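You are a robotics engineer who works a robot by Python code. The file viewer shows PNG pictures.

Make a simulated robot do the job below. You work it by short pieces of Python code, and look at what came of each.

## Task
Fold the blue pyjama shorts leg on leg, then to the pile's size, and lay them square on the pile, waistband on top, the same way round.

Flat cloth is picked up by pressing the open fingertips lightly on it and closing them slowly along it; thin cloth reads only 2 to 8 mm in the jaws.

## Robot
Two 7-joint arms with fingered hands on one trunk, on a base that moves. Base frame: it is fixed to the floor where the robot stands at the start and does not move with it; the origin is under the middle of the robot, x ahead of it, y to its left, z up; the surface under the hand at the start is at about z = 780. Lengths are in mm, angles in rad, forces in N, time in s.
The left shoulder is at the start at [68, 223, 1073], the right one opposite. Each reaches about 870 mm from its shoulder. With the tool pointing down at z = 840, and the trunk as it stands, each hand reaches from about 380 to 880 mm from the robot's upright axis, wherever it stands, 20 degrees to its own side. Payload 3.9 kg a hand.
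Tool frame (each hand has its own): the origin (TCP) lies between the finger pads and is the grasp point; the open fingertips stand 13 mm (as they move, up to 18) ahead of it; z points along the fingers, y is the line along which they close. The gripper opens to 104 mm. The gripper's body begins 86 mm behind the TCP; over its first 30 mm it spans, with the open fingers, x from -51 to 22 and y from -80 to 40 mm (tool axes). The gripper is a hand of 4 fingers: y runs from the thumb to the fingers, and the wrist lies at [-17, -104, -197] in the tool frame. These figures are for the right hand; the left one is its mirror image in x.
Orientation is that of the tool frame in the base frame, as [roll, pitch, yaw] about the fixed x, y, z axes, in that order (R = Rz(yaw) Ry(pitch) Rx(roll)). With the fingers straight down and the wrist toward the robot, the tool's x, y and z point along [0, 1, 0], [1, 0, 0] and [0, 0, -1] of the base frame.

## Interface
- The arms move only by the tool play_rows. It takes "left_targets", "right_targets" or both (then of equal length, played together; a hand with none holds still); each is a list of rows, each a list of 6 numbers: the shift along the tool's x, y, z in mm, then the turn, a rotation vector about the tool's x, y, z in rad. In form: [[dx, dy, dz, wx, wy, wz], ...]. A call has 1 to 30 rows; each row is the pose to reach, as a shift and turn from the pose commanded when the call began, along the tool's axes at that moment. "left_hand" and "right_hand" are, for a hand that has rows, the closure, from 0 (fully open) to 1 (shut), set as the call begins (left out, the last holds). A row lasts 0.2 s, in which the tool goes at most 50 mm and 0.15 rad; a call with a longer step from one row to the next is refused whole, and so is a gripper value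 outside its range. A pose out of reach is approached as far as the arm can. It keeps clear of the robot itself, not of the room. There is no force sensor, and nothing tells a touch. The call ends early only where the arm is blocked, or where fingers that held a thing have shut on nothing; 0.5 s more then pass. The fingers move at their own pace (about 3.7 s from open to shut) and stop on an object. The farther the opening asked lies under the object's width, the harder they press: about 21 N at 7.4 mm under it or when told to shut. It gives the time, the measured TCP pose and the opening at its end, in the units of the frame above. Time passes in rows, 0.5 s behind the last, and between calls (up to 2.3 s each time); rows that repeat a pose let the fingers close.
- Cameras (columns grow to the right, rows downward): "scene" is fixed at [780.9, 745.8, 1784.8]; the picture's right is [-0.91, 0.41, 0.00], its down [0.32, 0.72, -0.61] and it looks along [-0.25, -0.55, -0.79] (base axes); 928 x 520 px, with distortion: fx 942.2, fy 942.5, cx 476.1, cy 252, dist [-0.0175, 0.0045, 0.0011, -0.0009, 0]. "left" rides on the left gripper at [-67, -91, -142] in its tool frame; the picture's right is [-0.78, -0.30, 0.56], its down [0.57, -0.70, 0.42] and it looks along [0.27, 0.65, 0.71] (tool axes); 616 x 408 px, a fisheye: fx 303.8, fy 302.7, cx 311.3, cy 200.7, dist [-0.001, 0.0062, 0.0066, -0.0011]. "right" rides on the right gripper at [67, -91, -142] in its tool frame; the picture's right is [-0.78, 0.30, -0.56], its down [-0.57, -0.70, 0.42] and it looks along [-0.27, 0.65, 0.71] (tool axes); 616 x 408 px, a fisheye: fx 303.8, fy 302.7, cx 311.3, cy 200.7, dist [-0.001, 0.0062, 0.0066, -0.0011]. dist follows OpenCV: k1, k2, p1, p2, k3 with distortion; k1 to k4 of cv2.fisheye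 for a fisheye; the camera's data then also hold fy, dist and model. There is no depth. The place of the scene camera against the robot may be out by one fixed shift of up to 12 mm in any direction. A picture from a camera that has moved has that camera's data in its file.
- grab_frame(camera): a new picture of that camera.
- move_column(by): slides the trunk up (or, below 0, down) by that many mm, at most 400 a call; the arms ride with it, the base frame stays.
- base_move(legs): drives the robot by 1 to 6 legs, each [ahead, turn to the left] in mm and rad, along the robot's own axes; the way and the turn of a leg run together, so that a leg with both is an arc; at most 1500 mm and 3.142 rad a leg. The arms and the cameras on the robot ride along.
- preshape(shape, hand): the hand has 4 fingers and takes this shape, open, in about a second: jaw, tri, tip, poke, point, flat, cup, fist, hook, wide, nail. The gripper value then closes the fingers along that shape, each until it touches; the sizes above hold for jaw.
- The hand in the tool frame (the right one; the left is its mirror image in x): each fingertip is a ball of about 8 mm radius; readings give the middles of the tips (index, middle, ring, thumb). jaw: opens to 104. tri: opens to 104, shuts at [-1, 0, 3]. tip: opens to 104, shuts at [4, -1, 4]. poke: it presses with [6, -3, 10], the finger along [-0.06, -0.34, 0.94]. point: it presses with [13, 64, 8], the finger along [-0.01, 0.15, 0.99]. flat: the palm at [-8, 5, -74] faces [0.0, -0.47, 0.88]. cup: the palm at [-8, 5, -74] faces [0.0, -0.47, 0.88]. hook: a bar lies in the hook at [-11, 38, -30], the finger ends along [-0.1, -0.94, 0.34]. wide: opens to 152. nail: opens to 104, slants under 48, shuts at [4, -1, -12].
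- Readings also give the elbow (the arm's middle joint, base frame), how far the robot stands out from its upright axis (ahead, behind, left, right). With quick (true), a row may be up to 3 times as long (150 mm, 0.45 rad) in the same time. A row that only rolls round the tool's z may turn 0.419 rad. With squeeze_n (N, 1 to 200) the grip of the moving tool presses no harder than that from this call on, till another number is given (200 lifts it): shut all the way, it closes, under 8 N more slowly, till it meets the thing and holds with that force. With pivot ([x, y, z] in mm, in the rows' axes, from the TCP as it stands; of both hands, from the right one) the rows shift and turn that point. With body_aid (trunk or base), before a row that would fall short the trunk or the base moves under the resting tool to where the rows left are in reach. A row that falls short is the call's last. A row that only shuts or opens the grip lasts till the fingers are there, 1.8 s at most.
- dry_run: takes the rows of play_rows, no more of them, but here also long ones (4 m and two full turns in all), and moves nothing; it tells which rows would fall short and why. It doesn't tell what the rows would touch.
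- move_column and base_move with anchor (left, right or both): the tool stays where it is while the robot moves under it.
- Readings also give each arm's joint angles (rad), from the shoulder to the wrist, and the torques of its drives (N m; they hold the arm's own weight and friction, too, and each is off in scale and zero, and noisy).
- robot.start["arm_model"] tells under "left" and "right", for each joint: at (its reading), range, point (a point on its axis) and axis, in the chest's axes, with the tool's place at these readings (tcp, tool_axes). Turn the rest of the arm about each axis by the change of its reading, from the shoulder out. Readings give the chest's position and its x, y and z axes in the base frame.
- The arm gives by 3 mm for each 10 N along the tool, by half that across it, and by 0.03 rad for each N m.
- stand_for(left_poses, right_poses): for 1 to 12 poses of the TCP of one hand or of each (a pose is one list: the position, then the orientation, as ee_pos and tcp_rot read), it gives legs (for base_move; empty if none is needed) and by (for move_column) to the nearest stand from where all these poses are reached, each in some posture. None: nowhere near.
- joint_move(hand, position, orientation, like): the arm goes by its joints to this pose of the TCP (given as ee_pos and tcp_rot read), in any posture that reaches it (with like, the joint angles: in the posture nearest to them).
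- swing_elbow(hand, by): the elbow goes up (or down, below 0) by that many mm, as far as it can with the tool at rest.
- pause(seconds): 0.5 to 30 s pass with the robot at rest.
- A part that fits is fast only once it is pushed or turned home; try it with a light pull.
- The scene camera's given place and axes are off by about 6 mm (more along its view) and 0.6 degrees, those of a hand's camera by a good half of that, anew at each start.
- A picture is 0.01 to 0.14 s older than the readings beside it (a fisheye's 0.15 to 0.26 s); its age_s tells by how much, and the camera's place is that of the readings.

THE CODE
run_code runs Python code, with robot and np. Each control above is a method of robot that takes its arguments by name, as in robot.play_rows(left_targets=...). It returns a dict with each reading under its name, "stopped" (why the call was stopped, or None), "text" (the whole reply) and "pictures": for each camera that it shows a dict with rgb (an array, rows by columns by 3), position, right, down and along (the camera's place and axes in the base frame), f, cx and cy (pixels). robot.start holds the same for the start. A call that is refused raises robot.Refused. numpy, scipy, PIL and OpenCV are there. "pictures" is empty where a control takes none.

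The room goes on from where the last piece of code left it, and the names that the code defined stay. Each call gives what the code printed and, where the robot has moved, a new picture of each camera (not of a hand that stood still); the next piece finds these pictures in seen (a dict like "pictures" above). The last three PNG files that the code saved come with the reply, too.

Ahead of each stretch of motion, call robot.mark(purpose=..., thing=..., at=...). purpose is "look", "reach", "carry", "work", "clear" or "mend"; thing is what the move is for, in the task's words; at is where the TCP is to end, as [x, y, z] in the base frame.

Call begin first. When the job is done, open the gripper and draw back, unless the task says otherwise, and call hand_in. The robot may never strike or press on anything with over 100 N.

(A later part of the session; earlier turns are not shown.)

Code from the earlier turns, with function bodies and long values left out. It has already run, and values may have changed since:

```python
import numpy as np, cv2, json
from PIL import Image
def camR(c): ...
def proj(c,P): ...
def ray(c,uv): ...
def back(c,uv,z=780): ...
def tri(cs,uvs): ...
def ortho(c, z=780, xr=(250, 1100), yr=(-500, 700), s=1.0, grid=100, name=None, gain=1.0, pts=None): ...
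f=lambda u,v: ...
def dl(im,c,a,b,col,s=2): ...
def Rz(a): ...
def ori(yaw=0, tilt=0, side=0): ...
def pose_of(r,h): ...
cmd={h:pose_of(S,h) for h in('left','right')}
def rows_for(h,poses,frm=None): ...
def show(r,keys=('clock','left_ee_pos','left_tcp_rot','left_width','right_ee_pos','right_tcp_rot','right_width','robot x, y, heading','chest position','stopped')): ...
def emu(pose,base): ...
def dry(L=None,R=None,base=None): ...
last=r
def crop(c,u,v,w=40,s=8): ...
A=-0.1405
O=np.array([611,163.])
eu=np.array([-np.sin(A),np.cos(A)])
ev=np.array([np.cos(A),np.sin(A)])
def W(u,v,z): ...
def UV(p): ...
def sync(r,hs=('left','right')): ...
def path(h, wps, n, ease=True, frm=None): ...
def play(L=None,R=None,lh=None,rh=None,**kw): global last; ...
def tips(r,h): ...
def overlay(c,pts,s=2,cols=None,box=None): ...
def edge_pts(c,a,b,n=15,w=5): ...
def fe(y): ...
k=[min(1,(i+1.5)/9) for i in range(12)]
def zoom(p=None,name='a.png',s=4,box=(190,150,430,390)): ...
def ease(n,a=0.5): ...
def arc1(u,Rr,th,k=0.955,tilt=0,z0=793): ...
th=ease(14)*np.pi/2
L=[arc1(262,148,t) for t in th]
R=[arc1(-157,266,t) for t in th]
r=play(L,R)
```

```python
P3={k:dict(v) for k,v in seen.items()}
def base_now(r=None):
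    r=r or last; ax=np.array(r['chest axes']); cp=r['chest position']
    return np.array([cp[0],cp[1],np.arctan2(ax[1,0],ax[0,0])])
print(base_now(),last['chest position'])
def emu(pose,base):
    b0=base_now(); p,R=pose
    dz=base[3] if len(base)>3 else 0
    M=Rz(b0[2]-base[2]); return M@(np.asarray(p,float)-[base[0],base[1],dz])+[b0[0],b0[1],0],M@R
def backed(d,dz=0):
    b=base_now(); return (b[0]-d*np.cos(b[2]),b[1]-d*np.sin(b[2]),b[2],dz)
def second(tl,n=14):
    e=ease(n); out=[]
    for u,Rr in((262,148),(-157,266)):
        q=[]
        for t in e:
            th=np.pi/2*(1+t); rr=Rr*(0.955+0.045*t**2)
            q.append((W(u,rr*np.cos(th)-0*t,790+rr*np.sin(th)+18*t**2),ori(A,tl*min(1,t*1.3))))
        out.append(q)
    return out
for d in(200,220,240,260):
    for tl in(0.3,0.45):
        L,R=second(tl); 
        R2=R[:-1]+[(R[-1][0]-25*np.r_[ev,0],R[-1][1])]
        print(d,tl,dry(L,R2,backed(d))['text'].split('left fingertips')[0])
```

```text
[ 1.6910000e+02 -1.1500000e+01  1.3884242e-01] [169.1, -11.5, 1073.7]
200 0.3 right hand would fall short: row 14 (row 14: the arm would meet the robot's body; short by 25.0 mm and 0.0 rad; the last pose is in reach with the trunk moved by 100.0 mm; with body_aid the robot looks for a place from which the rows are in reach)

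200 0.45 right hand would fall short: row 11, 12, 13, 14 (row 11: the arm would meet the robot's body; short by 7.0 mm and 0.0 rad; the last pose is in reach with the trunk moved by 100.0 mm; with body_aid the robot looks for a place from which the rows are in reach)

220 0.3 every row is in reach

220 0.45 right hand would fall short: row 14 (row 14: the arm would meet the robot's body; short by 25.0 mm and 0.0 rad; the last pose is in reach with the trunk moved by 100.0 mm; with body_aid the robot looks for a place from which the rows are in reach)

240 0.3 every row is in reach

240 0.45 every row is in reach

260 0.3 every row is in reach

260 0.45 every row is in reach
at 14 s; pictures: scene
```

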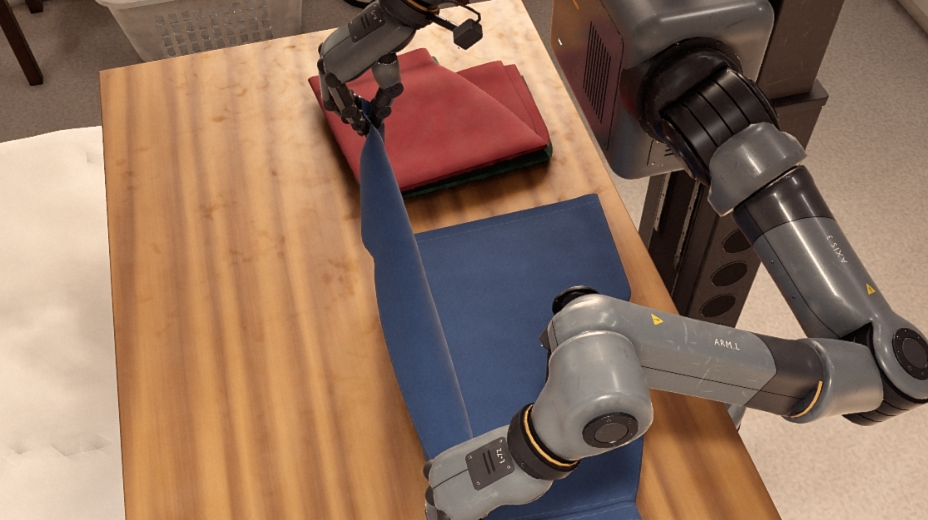

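```python
def base_now(r=None):
    r=r or last; ax=np.array(r['chest axes']); cp=r['chest position']
    return np.array([cp[0],cp[1],np.arctan2(ax[0,1],ax[0,0])])
ok=None
for d in(225,240,255):
    L,R=second(0.35); R2=R[:-1]+[(R[-1][0]-25*np.r_[ev,0],R[-1][1])]
    t=dry(L,R2,backed(d))['text'].split('left fingertips')[0]; print(d,t)
    if ok is None and t.startswith('every'): ok=d
print(ok)
if ok:
    robot.mark(purpose="work",thing="fold the blue pyjama shorts leg on leg",at=cmd['right'][0].round().tolist())
    r=robot.base_move(legs=[[-ok-5,0]],anchor='both'); last=r; print(r['text'])
```

```text
225 every row is in reach

240 every row is in reach

255 every row is in reach

225
clock: 18.8
left_ee_pos: [649.3, 426.1, 930.6]
left_tcp_rot: [-3.141, -0.002, 1.438]
left_width: 0.0
left_shape: jaw
left_fingertips: [[-6.8, 6.1, 4.7], [11.2, 4.9, 4.8], [29.5, 0.8, -0.3], [0.5, -11.7, 4.4]]
left_joint angles: [0.625, 1.295, -0.312, 1.478, 1.244, -1.204, 0.187]
left_joint torques: [13.66, 12.38, 9.12, 2.25, -1.12, 0.68, -0.1]
left_elbow: [208.0, 471.9, 1036.0]
right_ee_pos: [593.5, 11.4, 1043.3]
right_tcp_rot: [-3.14, -0.005, 1.438]
right_width: 0.0
right_shape: jaw
right_fingertips: [[6.5, 3.3, 3.3], [-11.6, 4.3, 4.2], [-28.5, 0.3, -0.6], [-0.5, -10.6, 2.7]]
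right_joint angles: [1.784, 0.525, -1.161, 1.086, -1.922, 1.442, -2.206]
right_joint torques: [15.13, 6.05, 5.37, -3.54, -0.15, -0.48, -0.11]
right_elbow: [279.9, -258.1, 1177.9]
trunk travel left (down, up): [-527.0, 413.0]
robot x, y, heading: [-54.4, 20.1, -0.128]
stands out: [690.0, 240.0, 550.0, 300.0]
chest position: [-55.3, 19.0, 1073.8]
chest axes: [[0.9914, -0.131, -0.0004], [0.131, 0.9914, -0.0003], [0.0005, 0.0002, 1.0]]
at 19 s; pictures: scene, right, left
```

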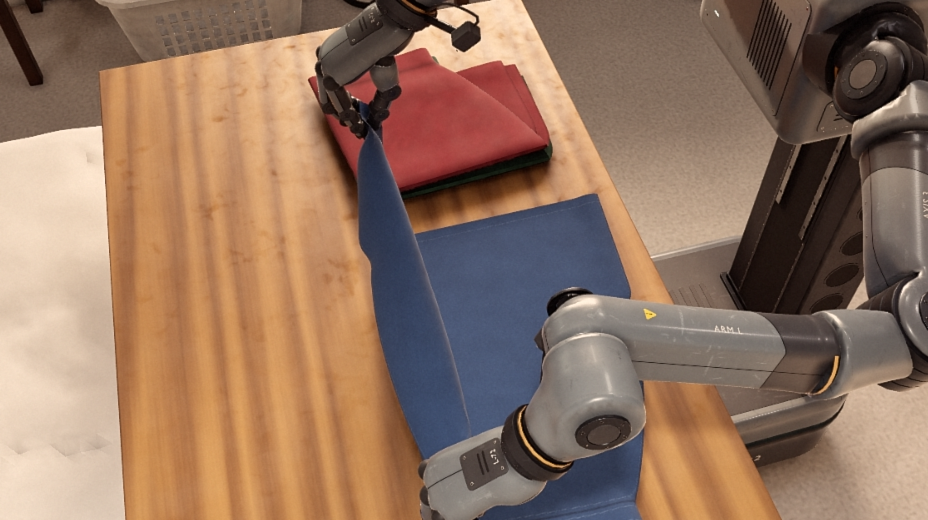

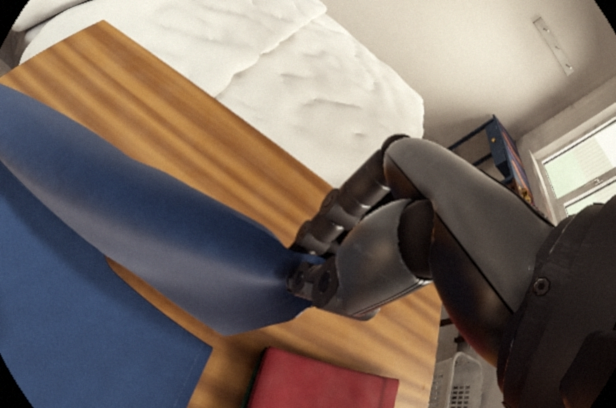

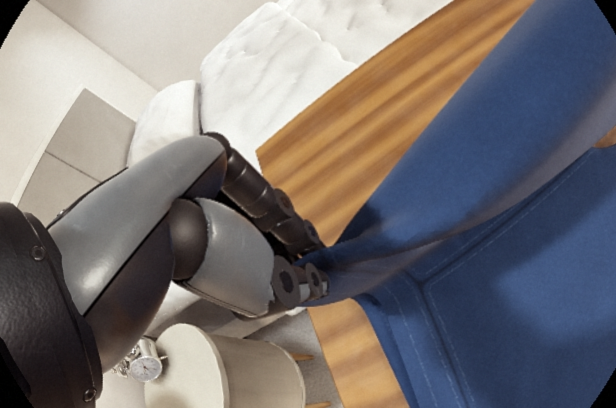

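```python
P4={k:dict(v) for k,v in seen.items()}
sync(last)
for h in cmd: cmd[h]=(cmd[h][0]-[0.6,0,-0.5],cmd[h][1])
L,R=second(0.35,n=15)
print(dry(L,R)['text'])
robot.mark(purpose="work",thing="fold the blue pyjama shorts leg on leg",at=R[-1][0].round().tolist())
r=play(L,R)
```

```text
every row is in reach
left fingertips at the last pose, as now bent (base frame): [[508.0, 435.0, 805.0], [509.0, 453.0, 805.0], [507.0, 472.0, 808.0], [492.0, 444.0, 800.0]]
right fingertips at the last pose, as now bent (base frame): [[332.0, 51.0, 805.0], [329.0, 33.0, 805.0], [322.0, 16.0, 808.0], [316.0, 46.0, 801.0]]
left pos [501.  443.1 807.6] err [-0.1 -0.  -0.4] rot err [ 0.002  0.001 -0.004] w 0.0
   tips [[507.3, 435.3, 805.3], [510.6, 453.5, 804.4], [505.9, 472.2, 808.2], [491.5, 444.5, 800.9]] tq [3.52, 9.36, 8.72, 4.06, -1.07, 0.93, -0.09]
right pos [325.1  44.9 808.8] err [-0.5  0.1  0.8] rot err [-0.003  0.002  0.002] w 0.0
   tips [[330.2, 50.7, 806.8], [328.9, 32.6, 806.4], [321.2, 16.7, 809.6], [316.1, 45.6, 802.6]] tq [8.26, 4.49, 3.4, -1.94, 0.22, 0.53, -0.29]
t 23.1 stopped None
at 23 s; pictures: scene, right, left
```

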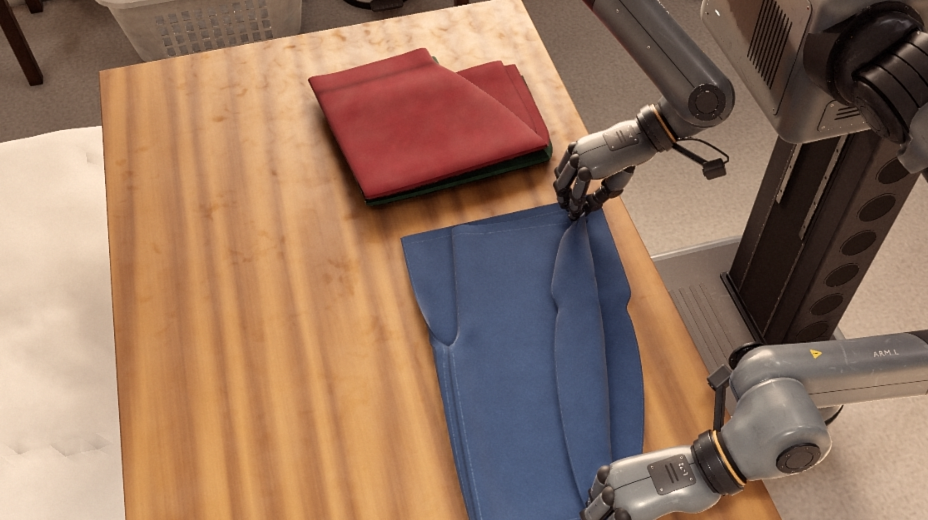

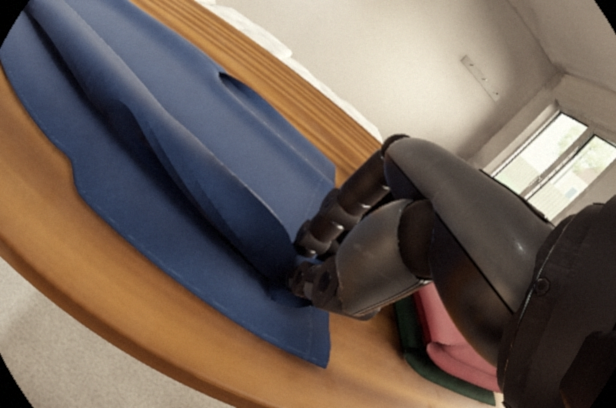

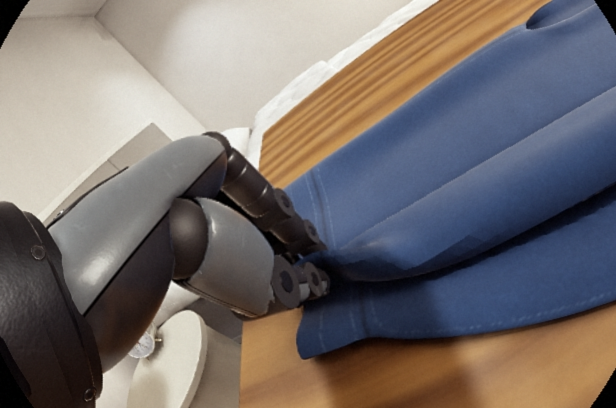

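```python
P5={k:dict(v) for k,v in seen.items()}
def orthoUV(c,z=790,ur=(-260,340),vr=(-380,80),s=2.0,grid=50,name=None,gain=1.0,pts=None):
    vs=np.arange(vr[1],vr[0],-1/s); us=np.arange(ur[1],ur[0],-1/s)
    V,U=np.meshgrid(vs,us,indexing='ij')
    XY=O+U[...,None]*eu+V[...,None]*ev
    uv=proj(c,np.concatenate([XY,np.full(U.shape+(1,),z)],-1)).astype(np.float32)
    im=cv2.remap(c['rgb'],uv[...,0],uv[...,1],cv2.INTER_CUBIC)
    im=np.clip(im.astype(float)*gain,0,255).astype(np.uint8); ov=im.copy()
    for x in range(int(np.ceil(vr[0]/grid))*grid,int(vr[1])+1,grid):
        r=int(round((vr[1]-x)*s)); cv2.line(ov,(0,r),(im.shape[1],r),(255,255,255),1)
        for I in(im,ov):cv2.putText(I,str(x),(2,r-3),0,0.45,(0,255,0),1)
    for y in range(int(np.ceil(ur[0]/grid))*grid,int(ur[1])+1,grid):
        q=int(round((ur[1]-y)*s)); cv2.line(ov,(q,0),(q,im.shape[0]),(255,255,255),1)
        for I in(im,ov):cv2.putText(I,str(y),(q+2,12),0,0.45,(0,255,0),1)
    im=cv2.addWeighted(im,0.8,ov,0.2,0)
    if pts is not None:
        for p in pts: cv2.circle(im,(int(round((ur[1]-p[0])*s)),int(round((vr[1]-p[1])*s))),3,(255,255,0),-1)
    if name: Image.fromarray(im).save(name)
    return im
def bright(im,g=0.7): return (255*(im/255.)**g).astype(np.uint8)
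Image.fromarray(bright(overlay(P5['scene'],[],s=4,box=(380,150,680,520)))).save('a.png')
Image.fromarray(bright(overlay(P5['right'],[],s=4,box=(0,0,380,400)))).save('b.png')
orthoUV(P5['scene'],z=795,name='c.png',gain=1.3);
```

```text
at 23 s; pictures: a.png, b.png, c.png
```

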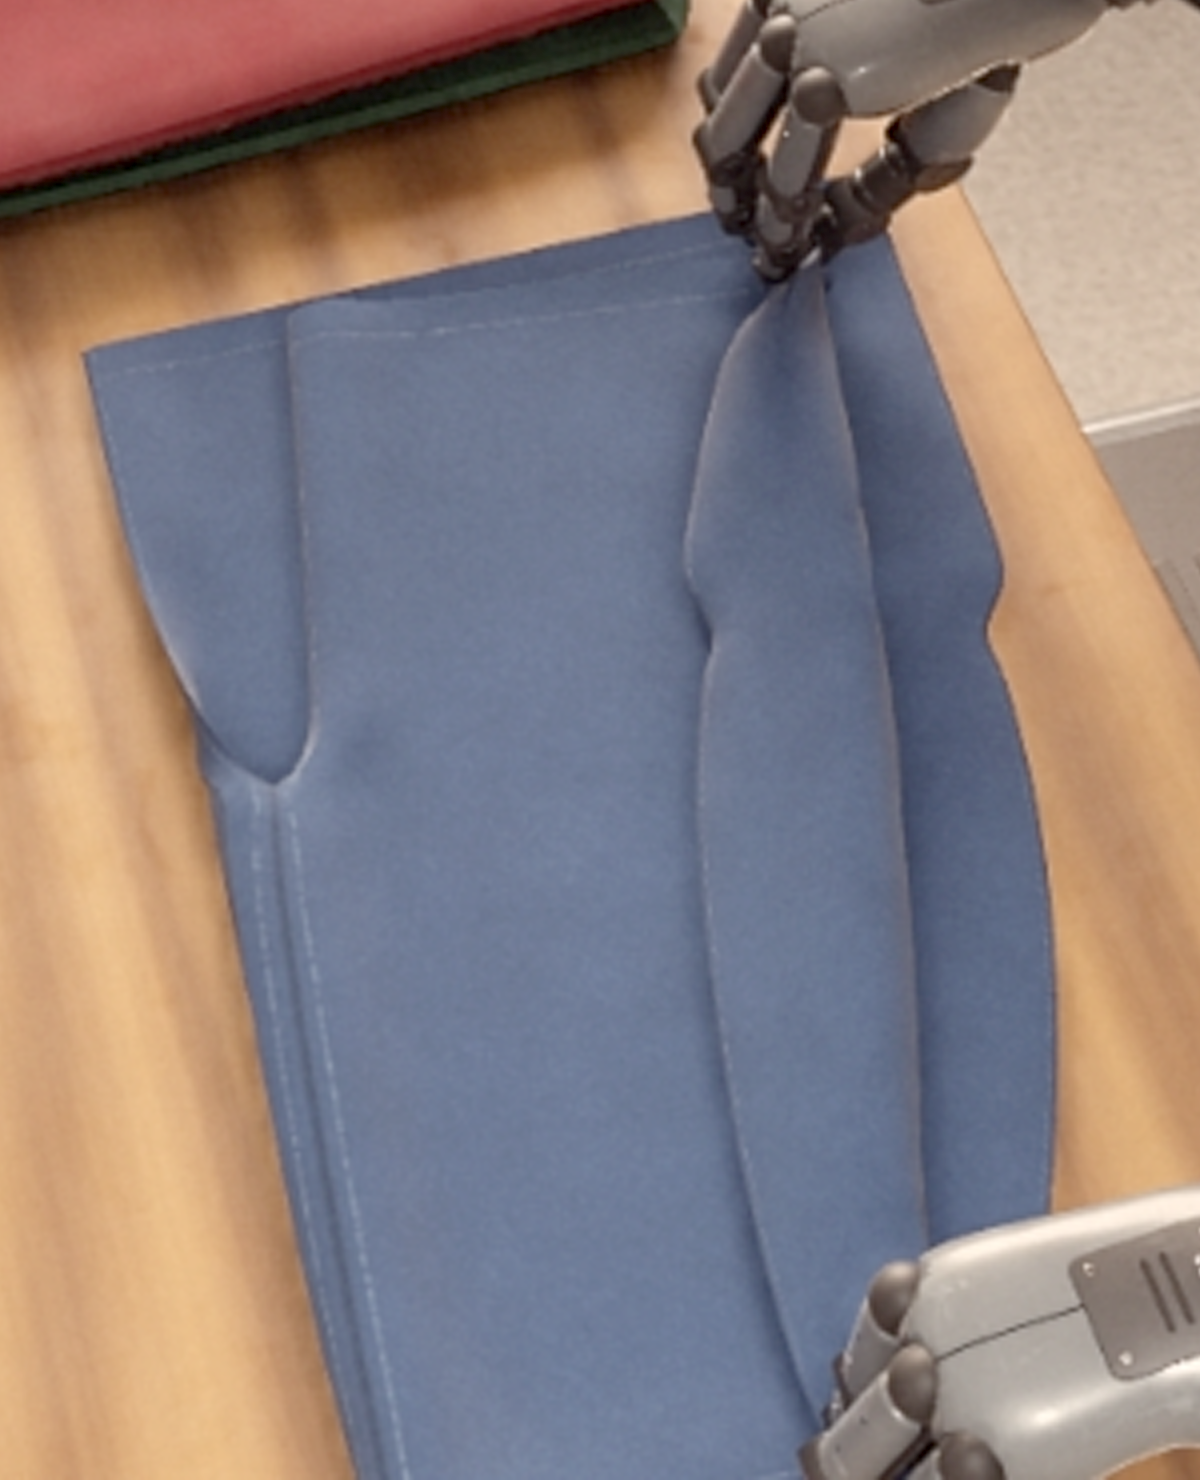

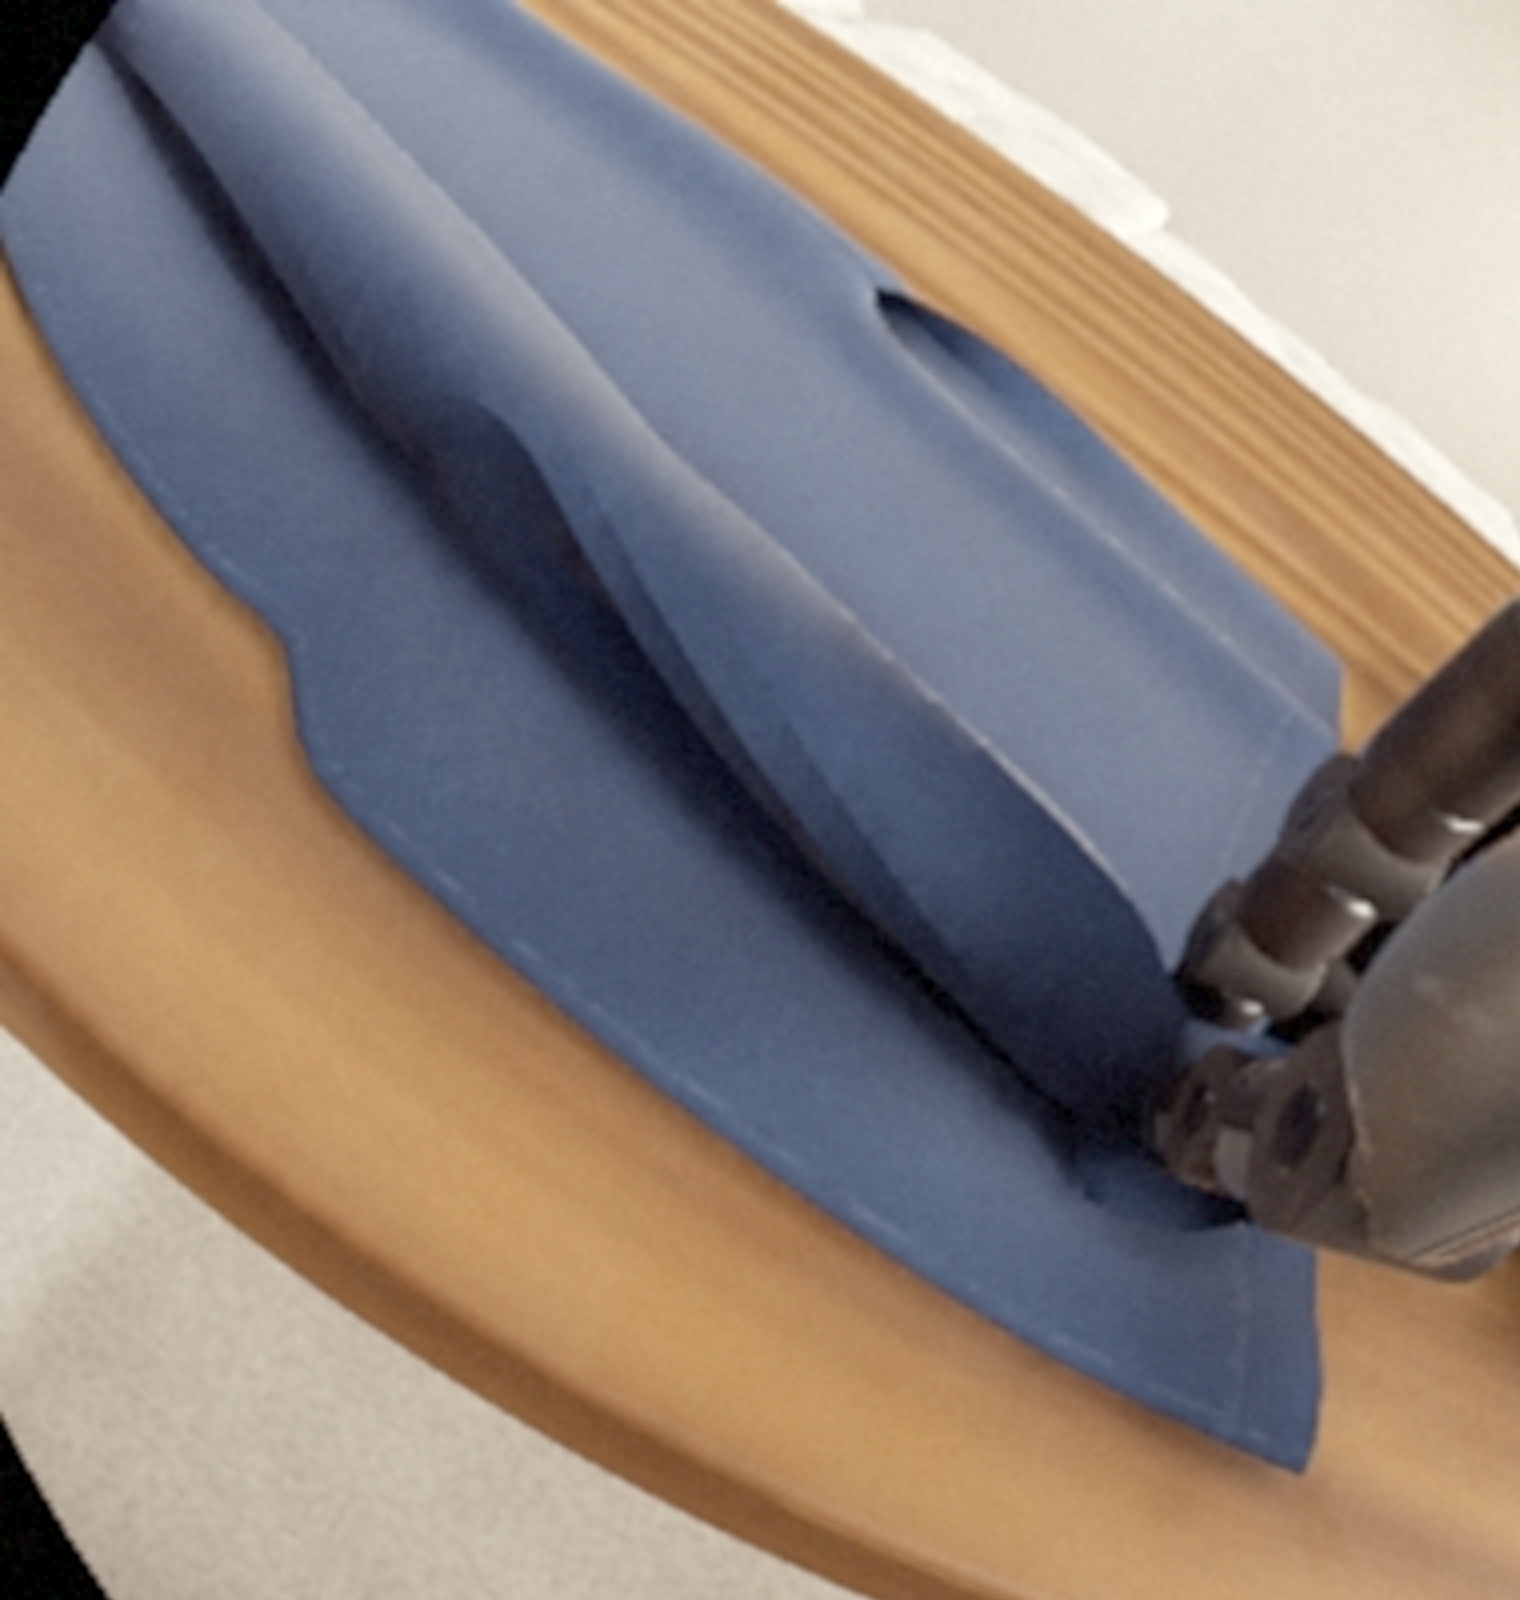

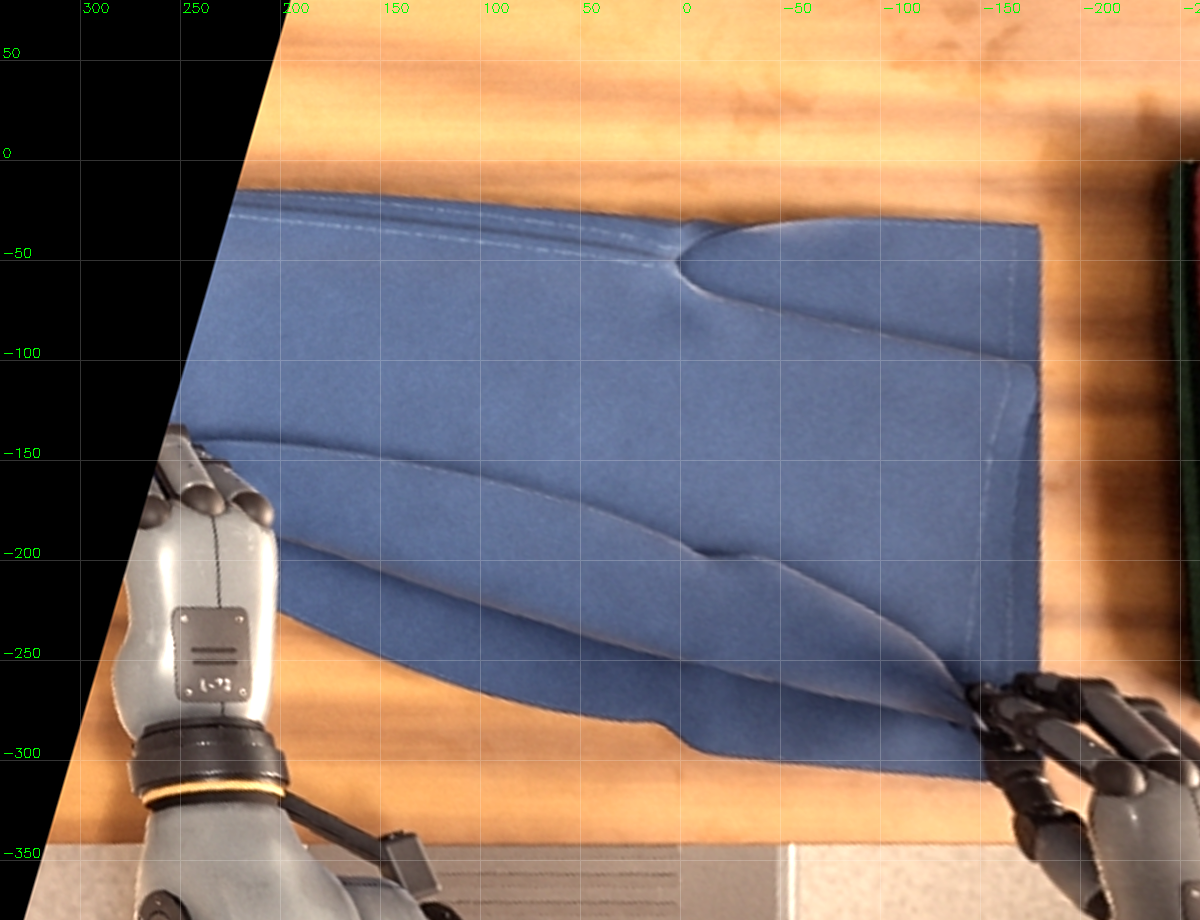

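```python
Image.fromarray(np.hstack([bright(overlay(P4['right'],[],s=3,box=(0,60,380,408))),bright(overlay(P4['scene'],[],s=3,box=(320,80,500,428)))])).save('a.png')
Image.fromarray(bright(overlay(P4['left'],[],s=4,box=(260,0,616,408)))).save('b.png')
Image.fromarray(bright(overlay(P5['left'],[],s=4,box=(240,0,616,380)))).save('c.png')
for z in(785,800,820,840):
    p=back(P4['right'],[(230,335),(110,258),(212,347)],z); print(z,UV(p).round())
    p=back(P4['left'],[(590,148),(423,285)],z); print('   L',UV(p).round())
```

```text
785 [[-200.   -6.]
 [ -13.   -6.]
 [-185.  -33.]]
   L [[  6.   6.]
 [234.  -2.]]
800 [[-196.   -9.]
 [ -16.   -9.]
 [-181.  -35.]]
   L [[ 16.   1.]
 [232.  -7.]]
820 [[-190.  -13.]
 [ -19.  -13.]
 [-176.  -37.]]
   L [[ 30.  -6.]
 [229. -13.]]
840 [[-184.  -17.]
 [ -23.  -17.]
 [-171.  -40.]]
   L [[ 43. -12.]
 [227. -19.]]
at 23 s; pictures: a.png, b.png, c.png
```

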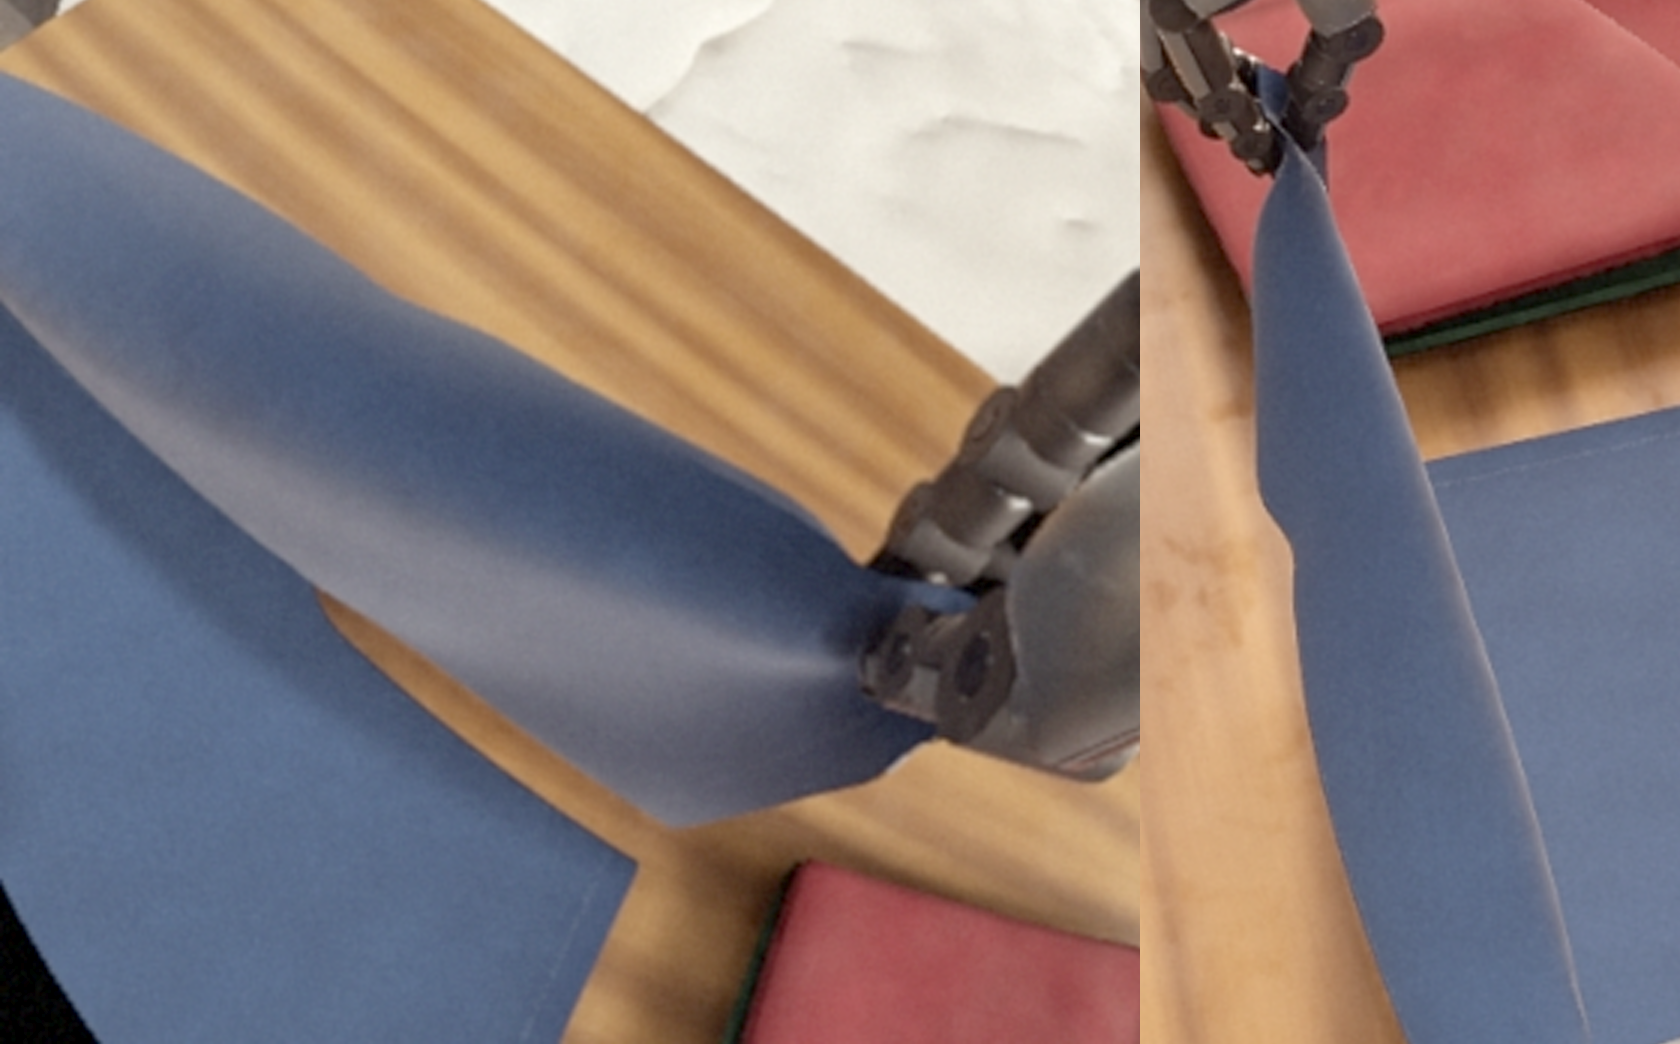

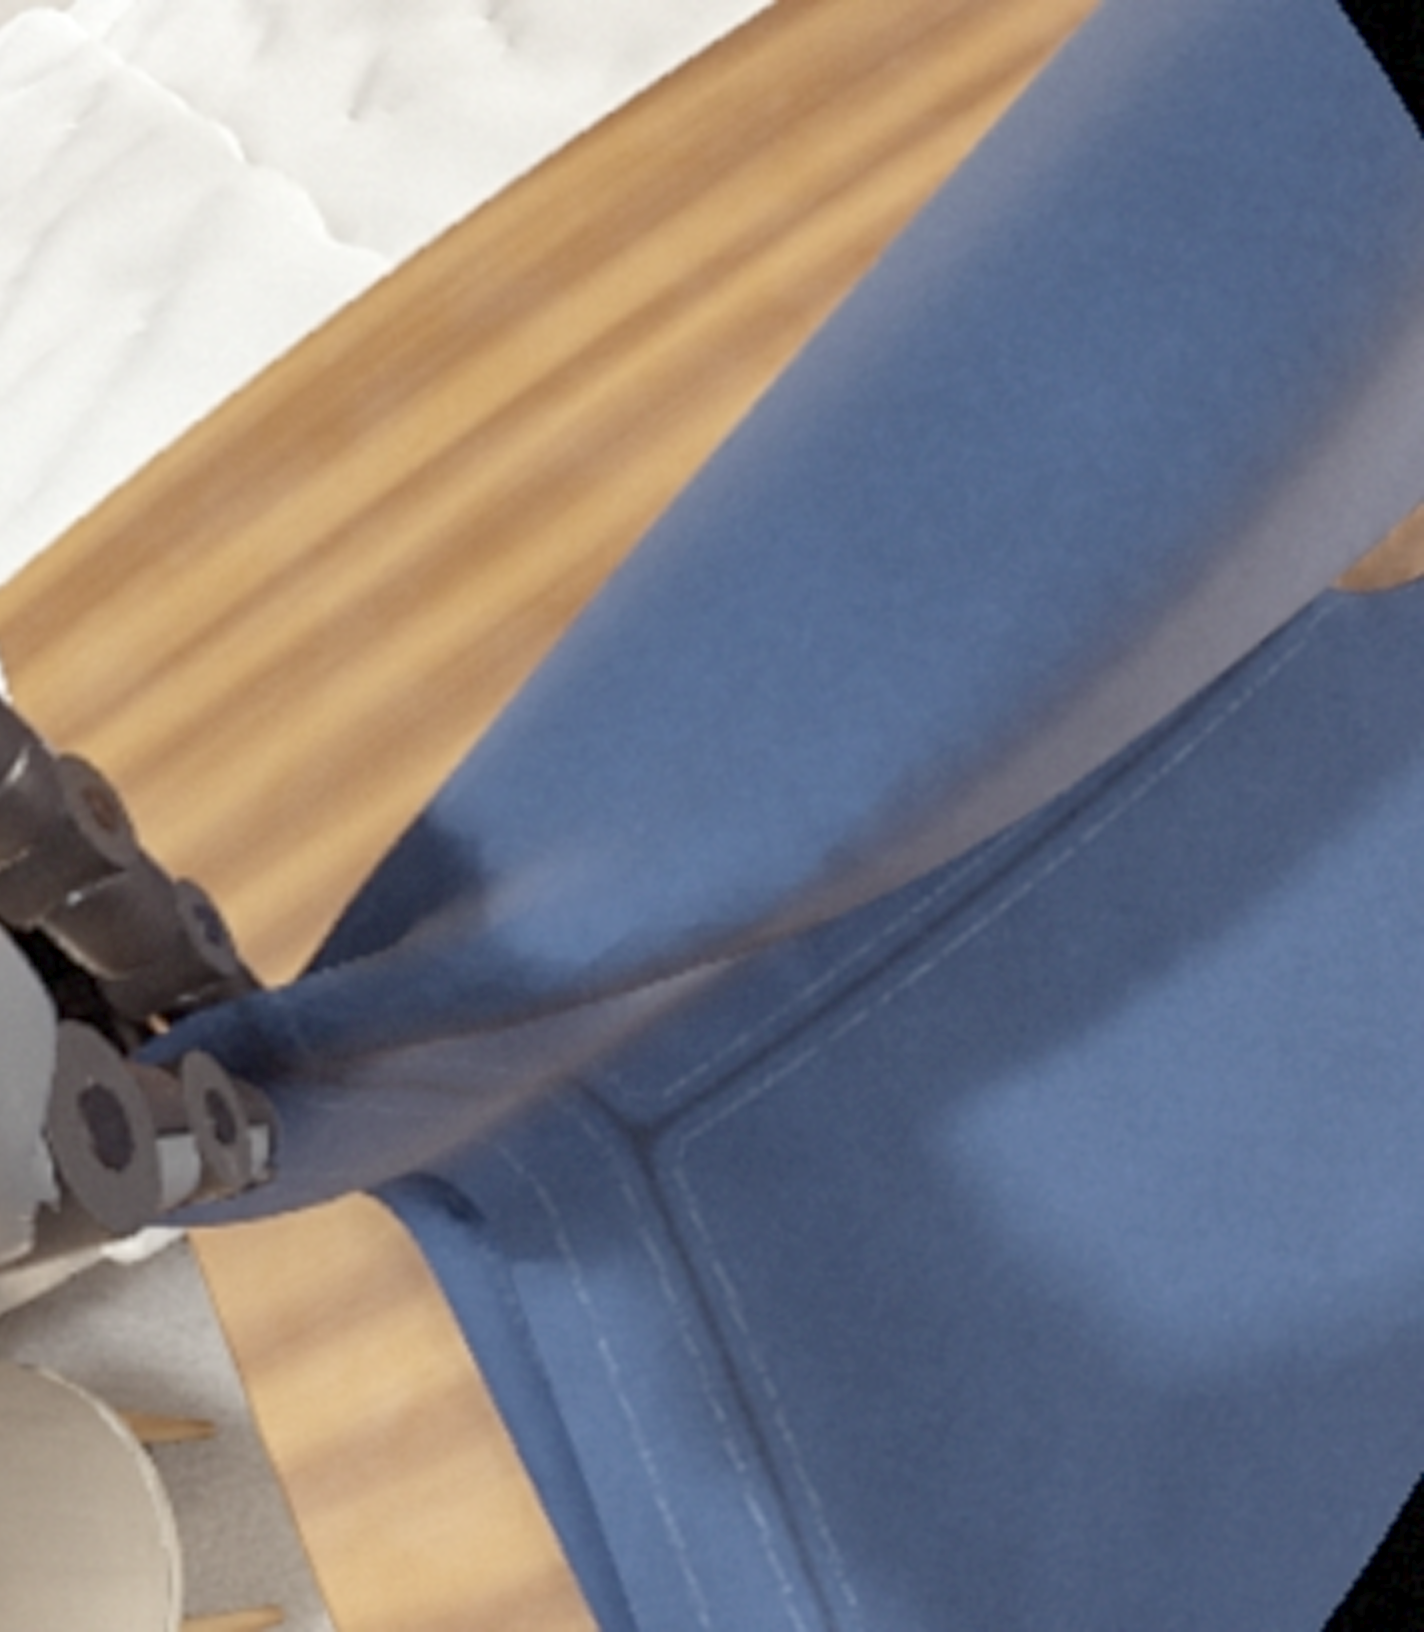

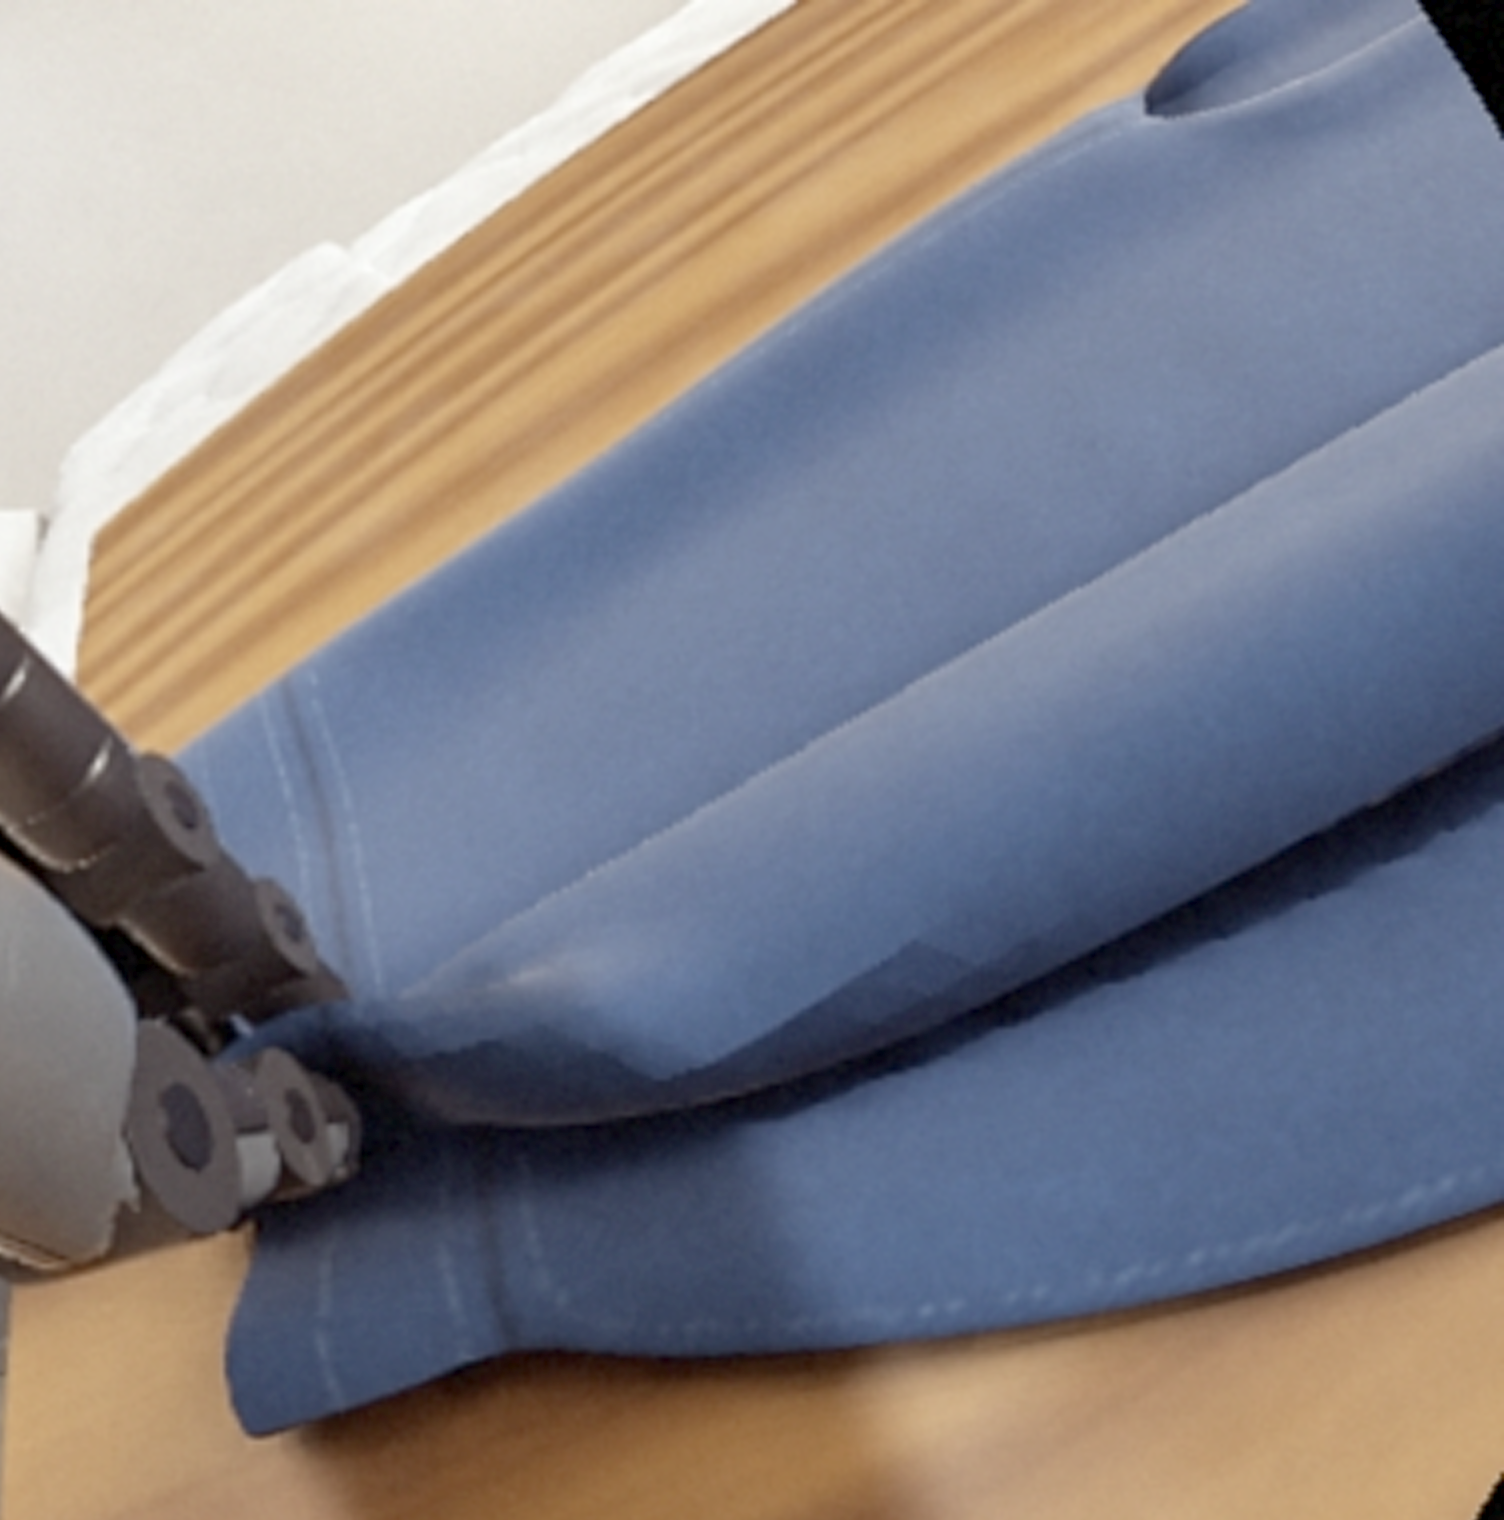

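```python
T1=0.35
def tri1(u,Rr,s,c=3):
    s=min(s,Rr); return (W(u,-s,max(790+Rr-s+c*min(1,s/40)-6*max(0,1-s/40),809)),ori(A,T1))
up={}
for h,u,Rr in(('left',262,148),('right',-157,266)):
    up[h]=path(h,[(W(u,-0.72*Rr,790+0.55*Rr),ori(A,T1)),(W(u,-0.3*Rr,790+0.88*Rr),ori(A,T1)),(W(u,6,784+Rr),ori(A,T1))],13)
ss=ease(8)*90
L=up['left']+[up['left'][-1]]+[tri1(262,148,s) for s in ss]
R=up['right']+[up['right'][-1]]+[tri1(-157,266,s) for s in ss]
print(dry(L,R)['text'])
robot.mark(purpose="mend",thing="lay the far leg of the blue pyjama shorts again, edge on edge",at=R[-1][0].round().tolist())
r=play(L,R)
```

```text
every row is in reach
left fingertips at the last pose, as now bent (base frame): [[565.0, 427.0, 848.0], [568.0, 445.0, 847.0], [564.0, 463.0, 851.0], [550.0, 436.0, 844.0]]
right fingertips at the last pose, as now bent (base frame): [[506.0, 26.0, 966.0], [503.0, 8.0, 966.0], [496.0, -9.0, 969.0], [491.0, 21.0, 962.0]]
left pos [559.4 434.6 850.4] err [ 0.8 -0.4 -0.6] rot err [-0.001  0.002 -0.001] w 0.0
   tips [[565.7, 426.8, 848.1], [569.0, 445.0, 847.1], [564.2, 463.7, 850.9], [549.9, 435.9, 843.7]] tq [6.85, 11.65, 9.67, 2.47, -1.06, 0.81, -0.07]
right pos [500.2  20.4 968.8] err [ 0.3  0.2 -0.2] rot err [ 0.001 -0.001  0.003] w 0.0
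   tips [[505.3, 26.3, 966.8], [504.0, 8.2, 966.3], [496.4, -7.8, 969.4], [491.2, 21.2, 962.6]] tq [11.9, 5.68, 5.9, -4.76, -0.78, 0.04, -0.23]
t 28.2 stopped None
at 28 s; pictures: scene, right, left
```

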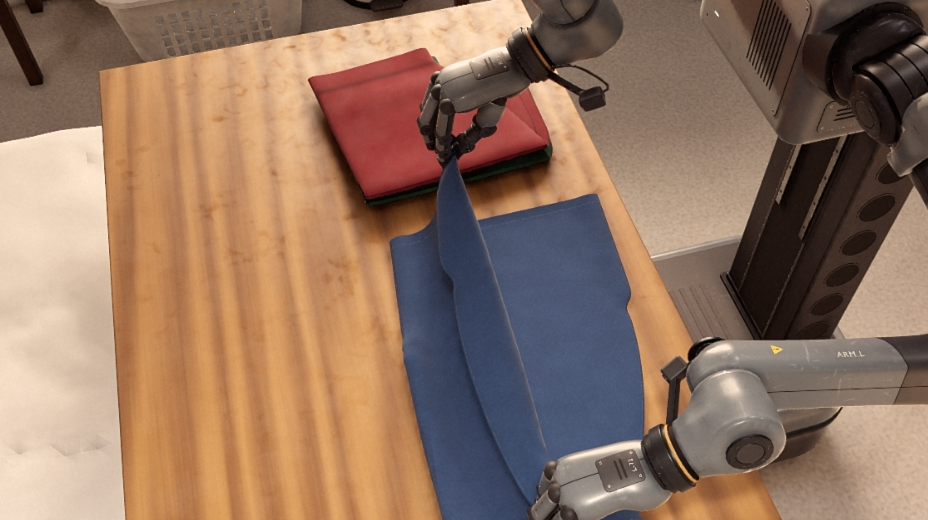

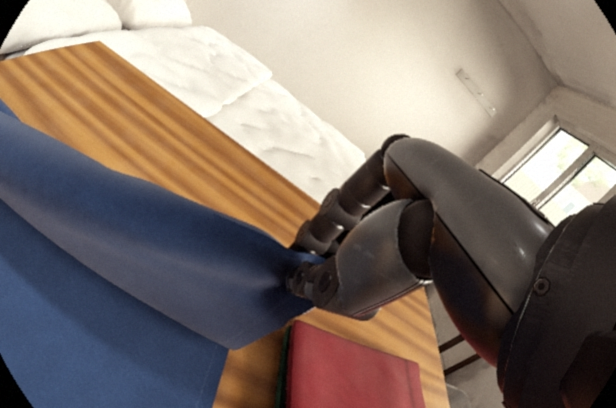

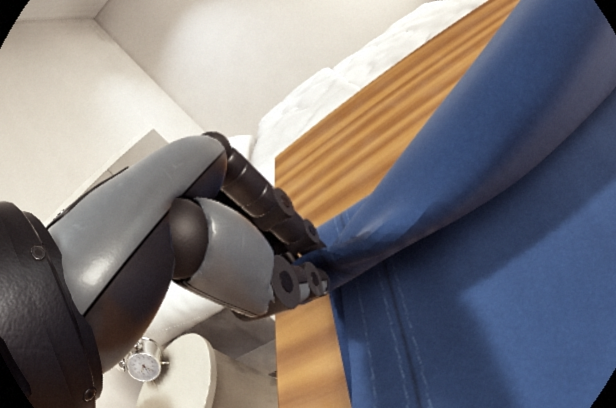

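```python
P6={k:dict(v) for k,v in seen.items()}
Image.fromarray(bright(overlay(P6['scene'],[],s=4,box=(360,140,660,520)))).save('a.png')
orthoUV(P6['scene'],z=795,name='c.png',gain=1.3);
```

```text
at 28 s; pictures: a.png, c.png
```

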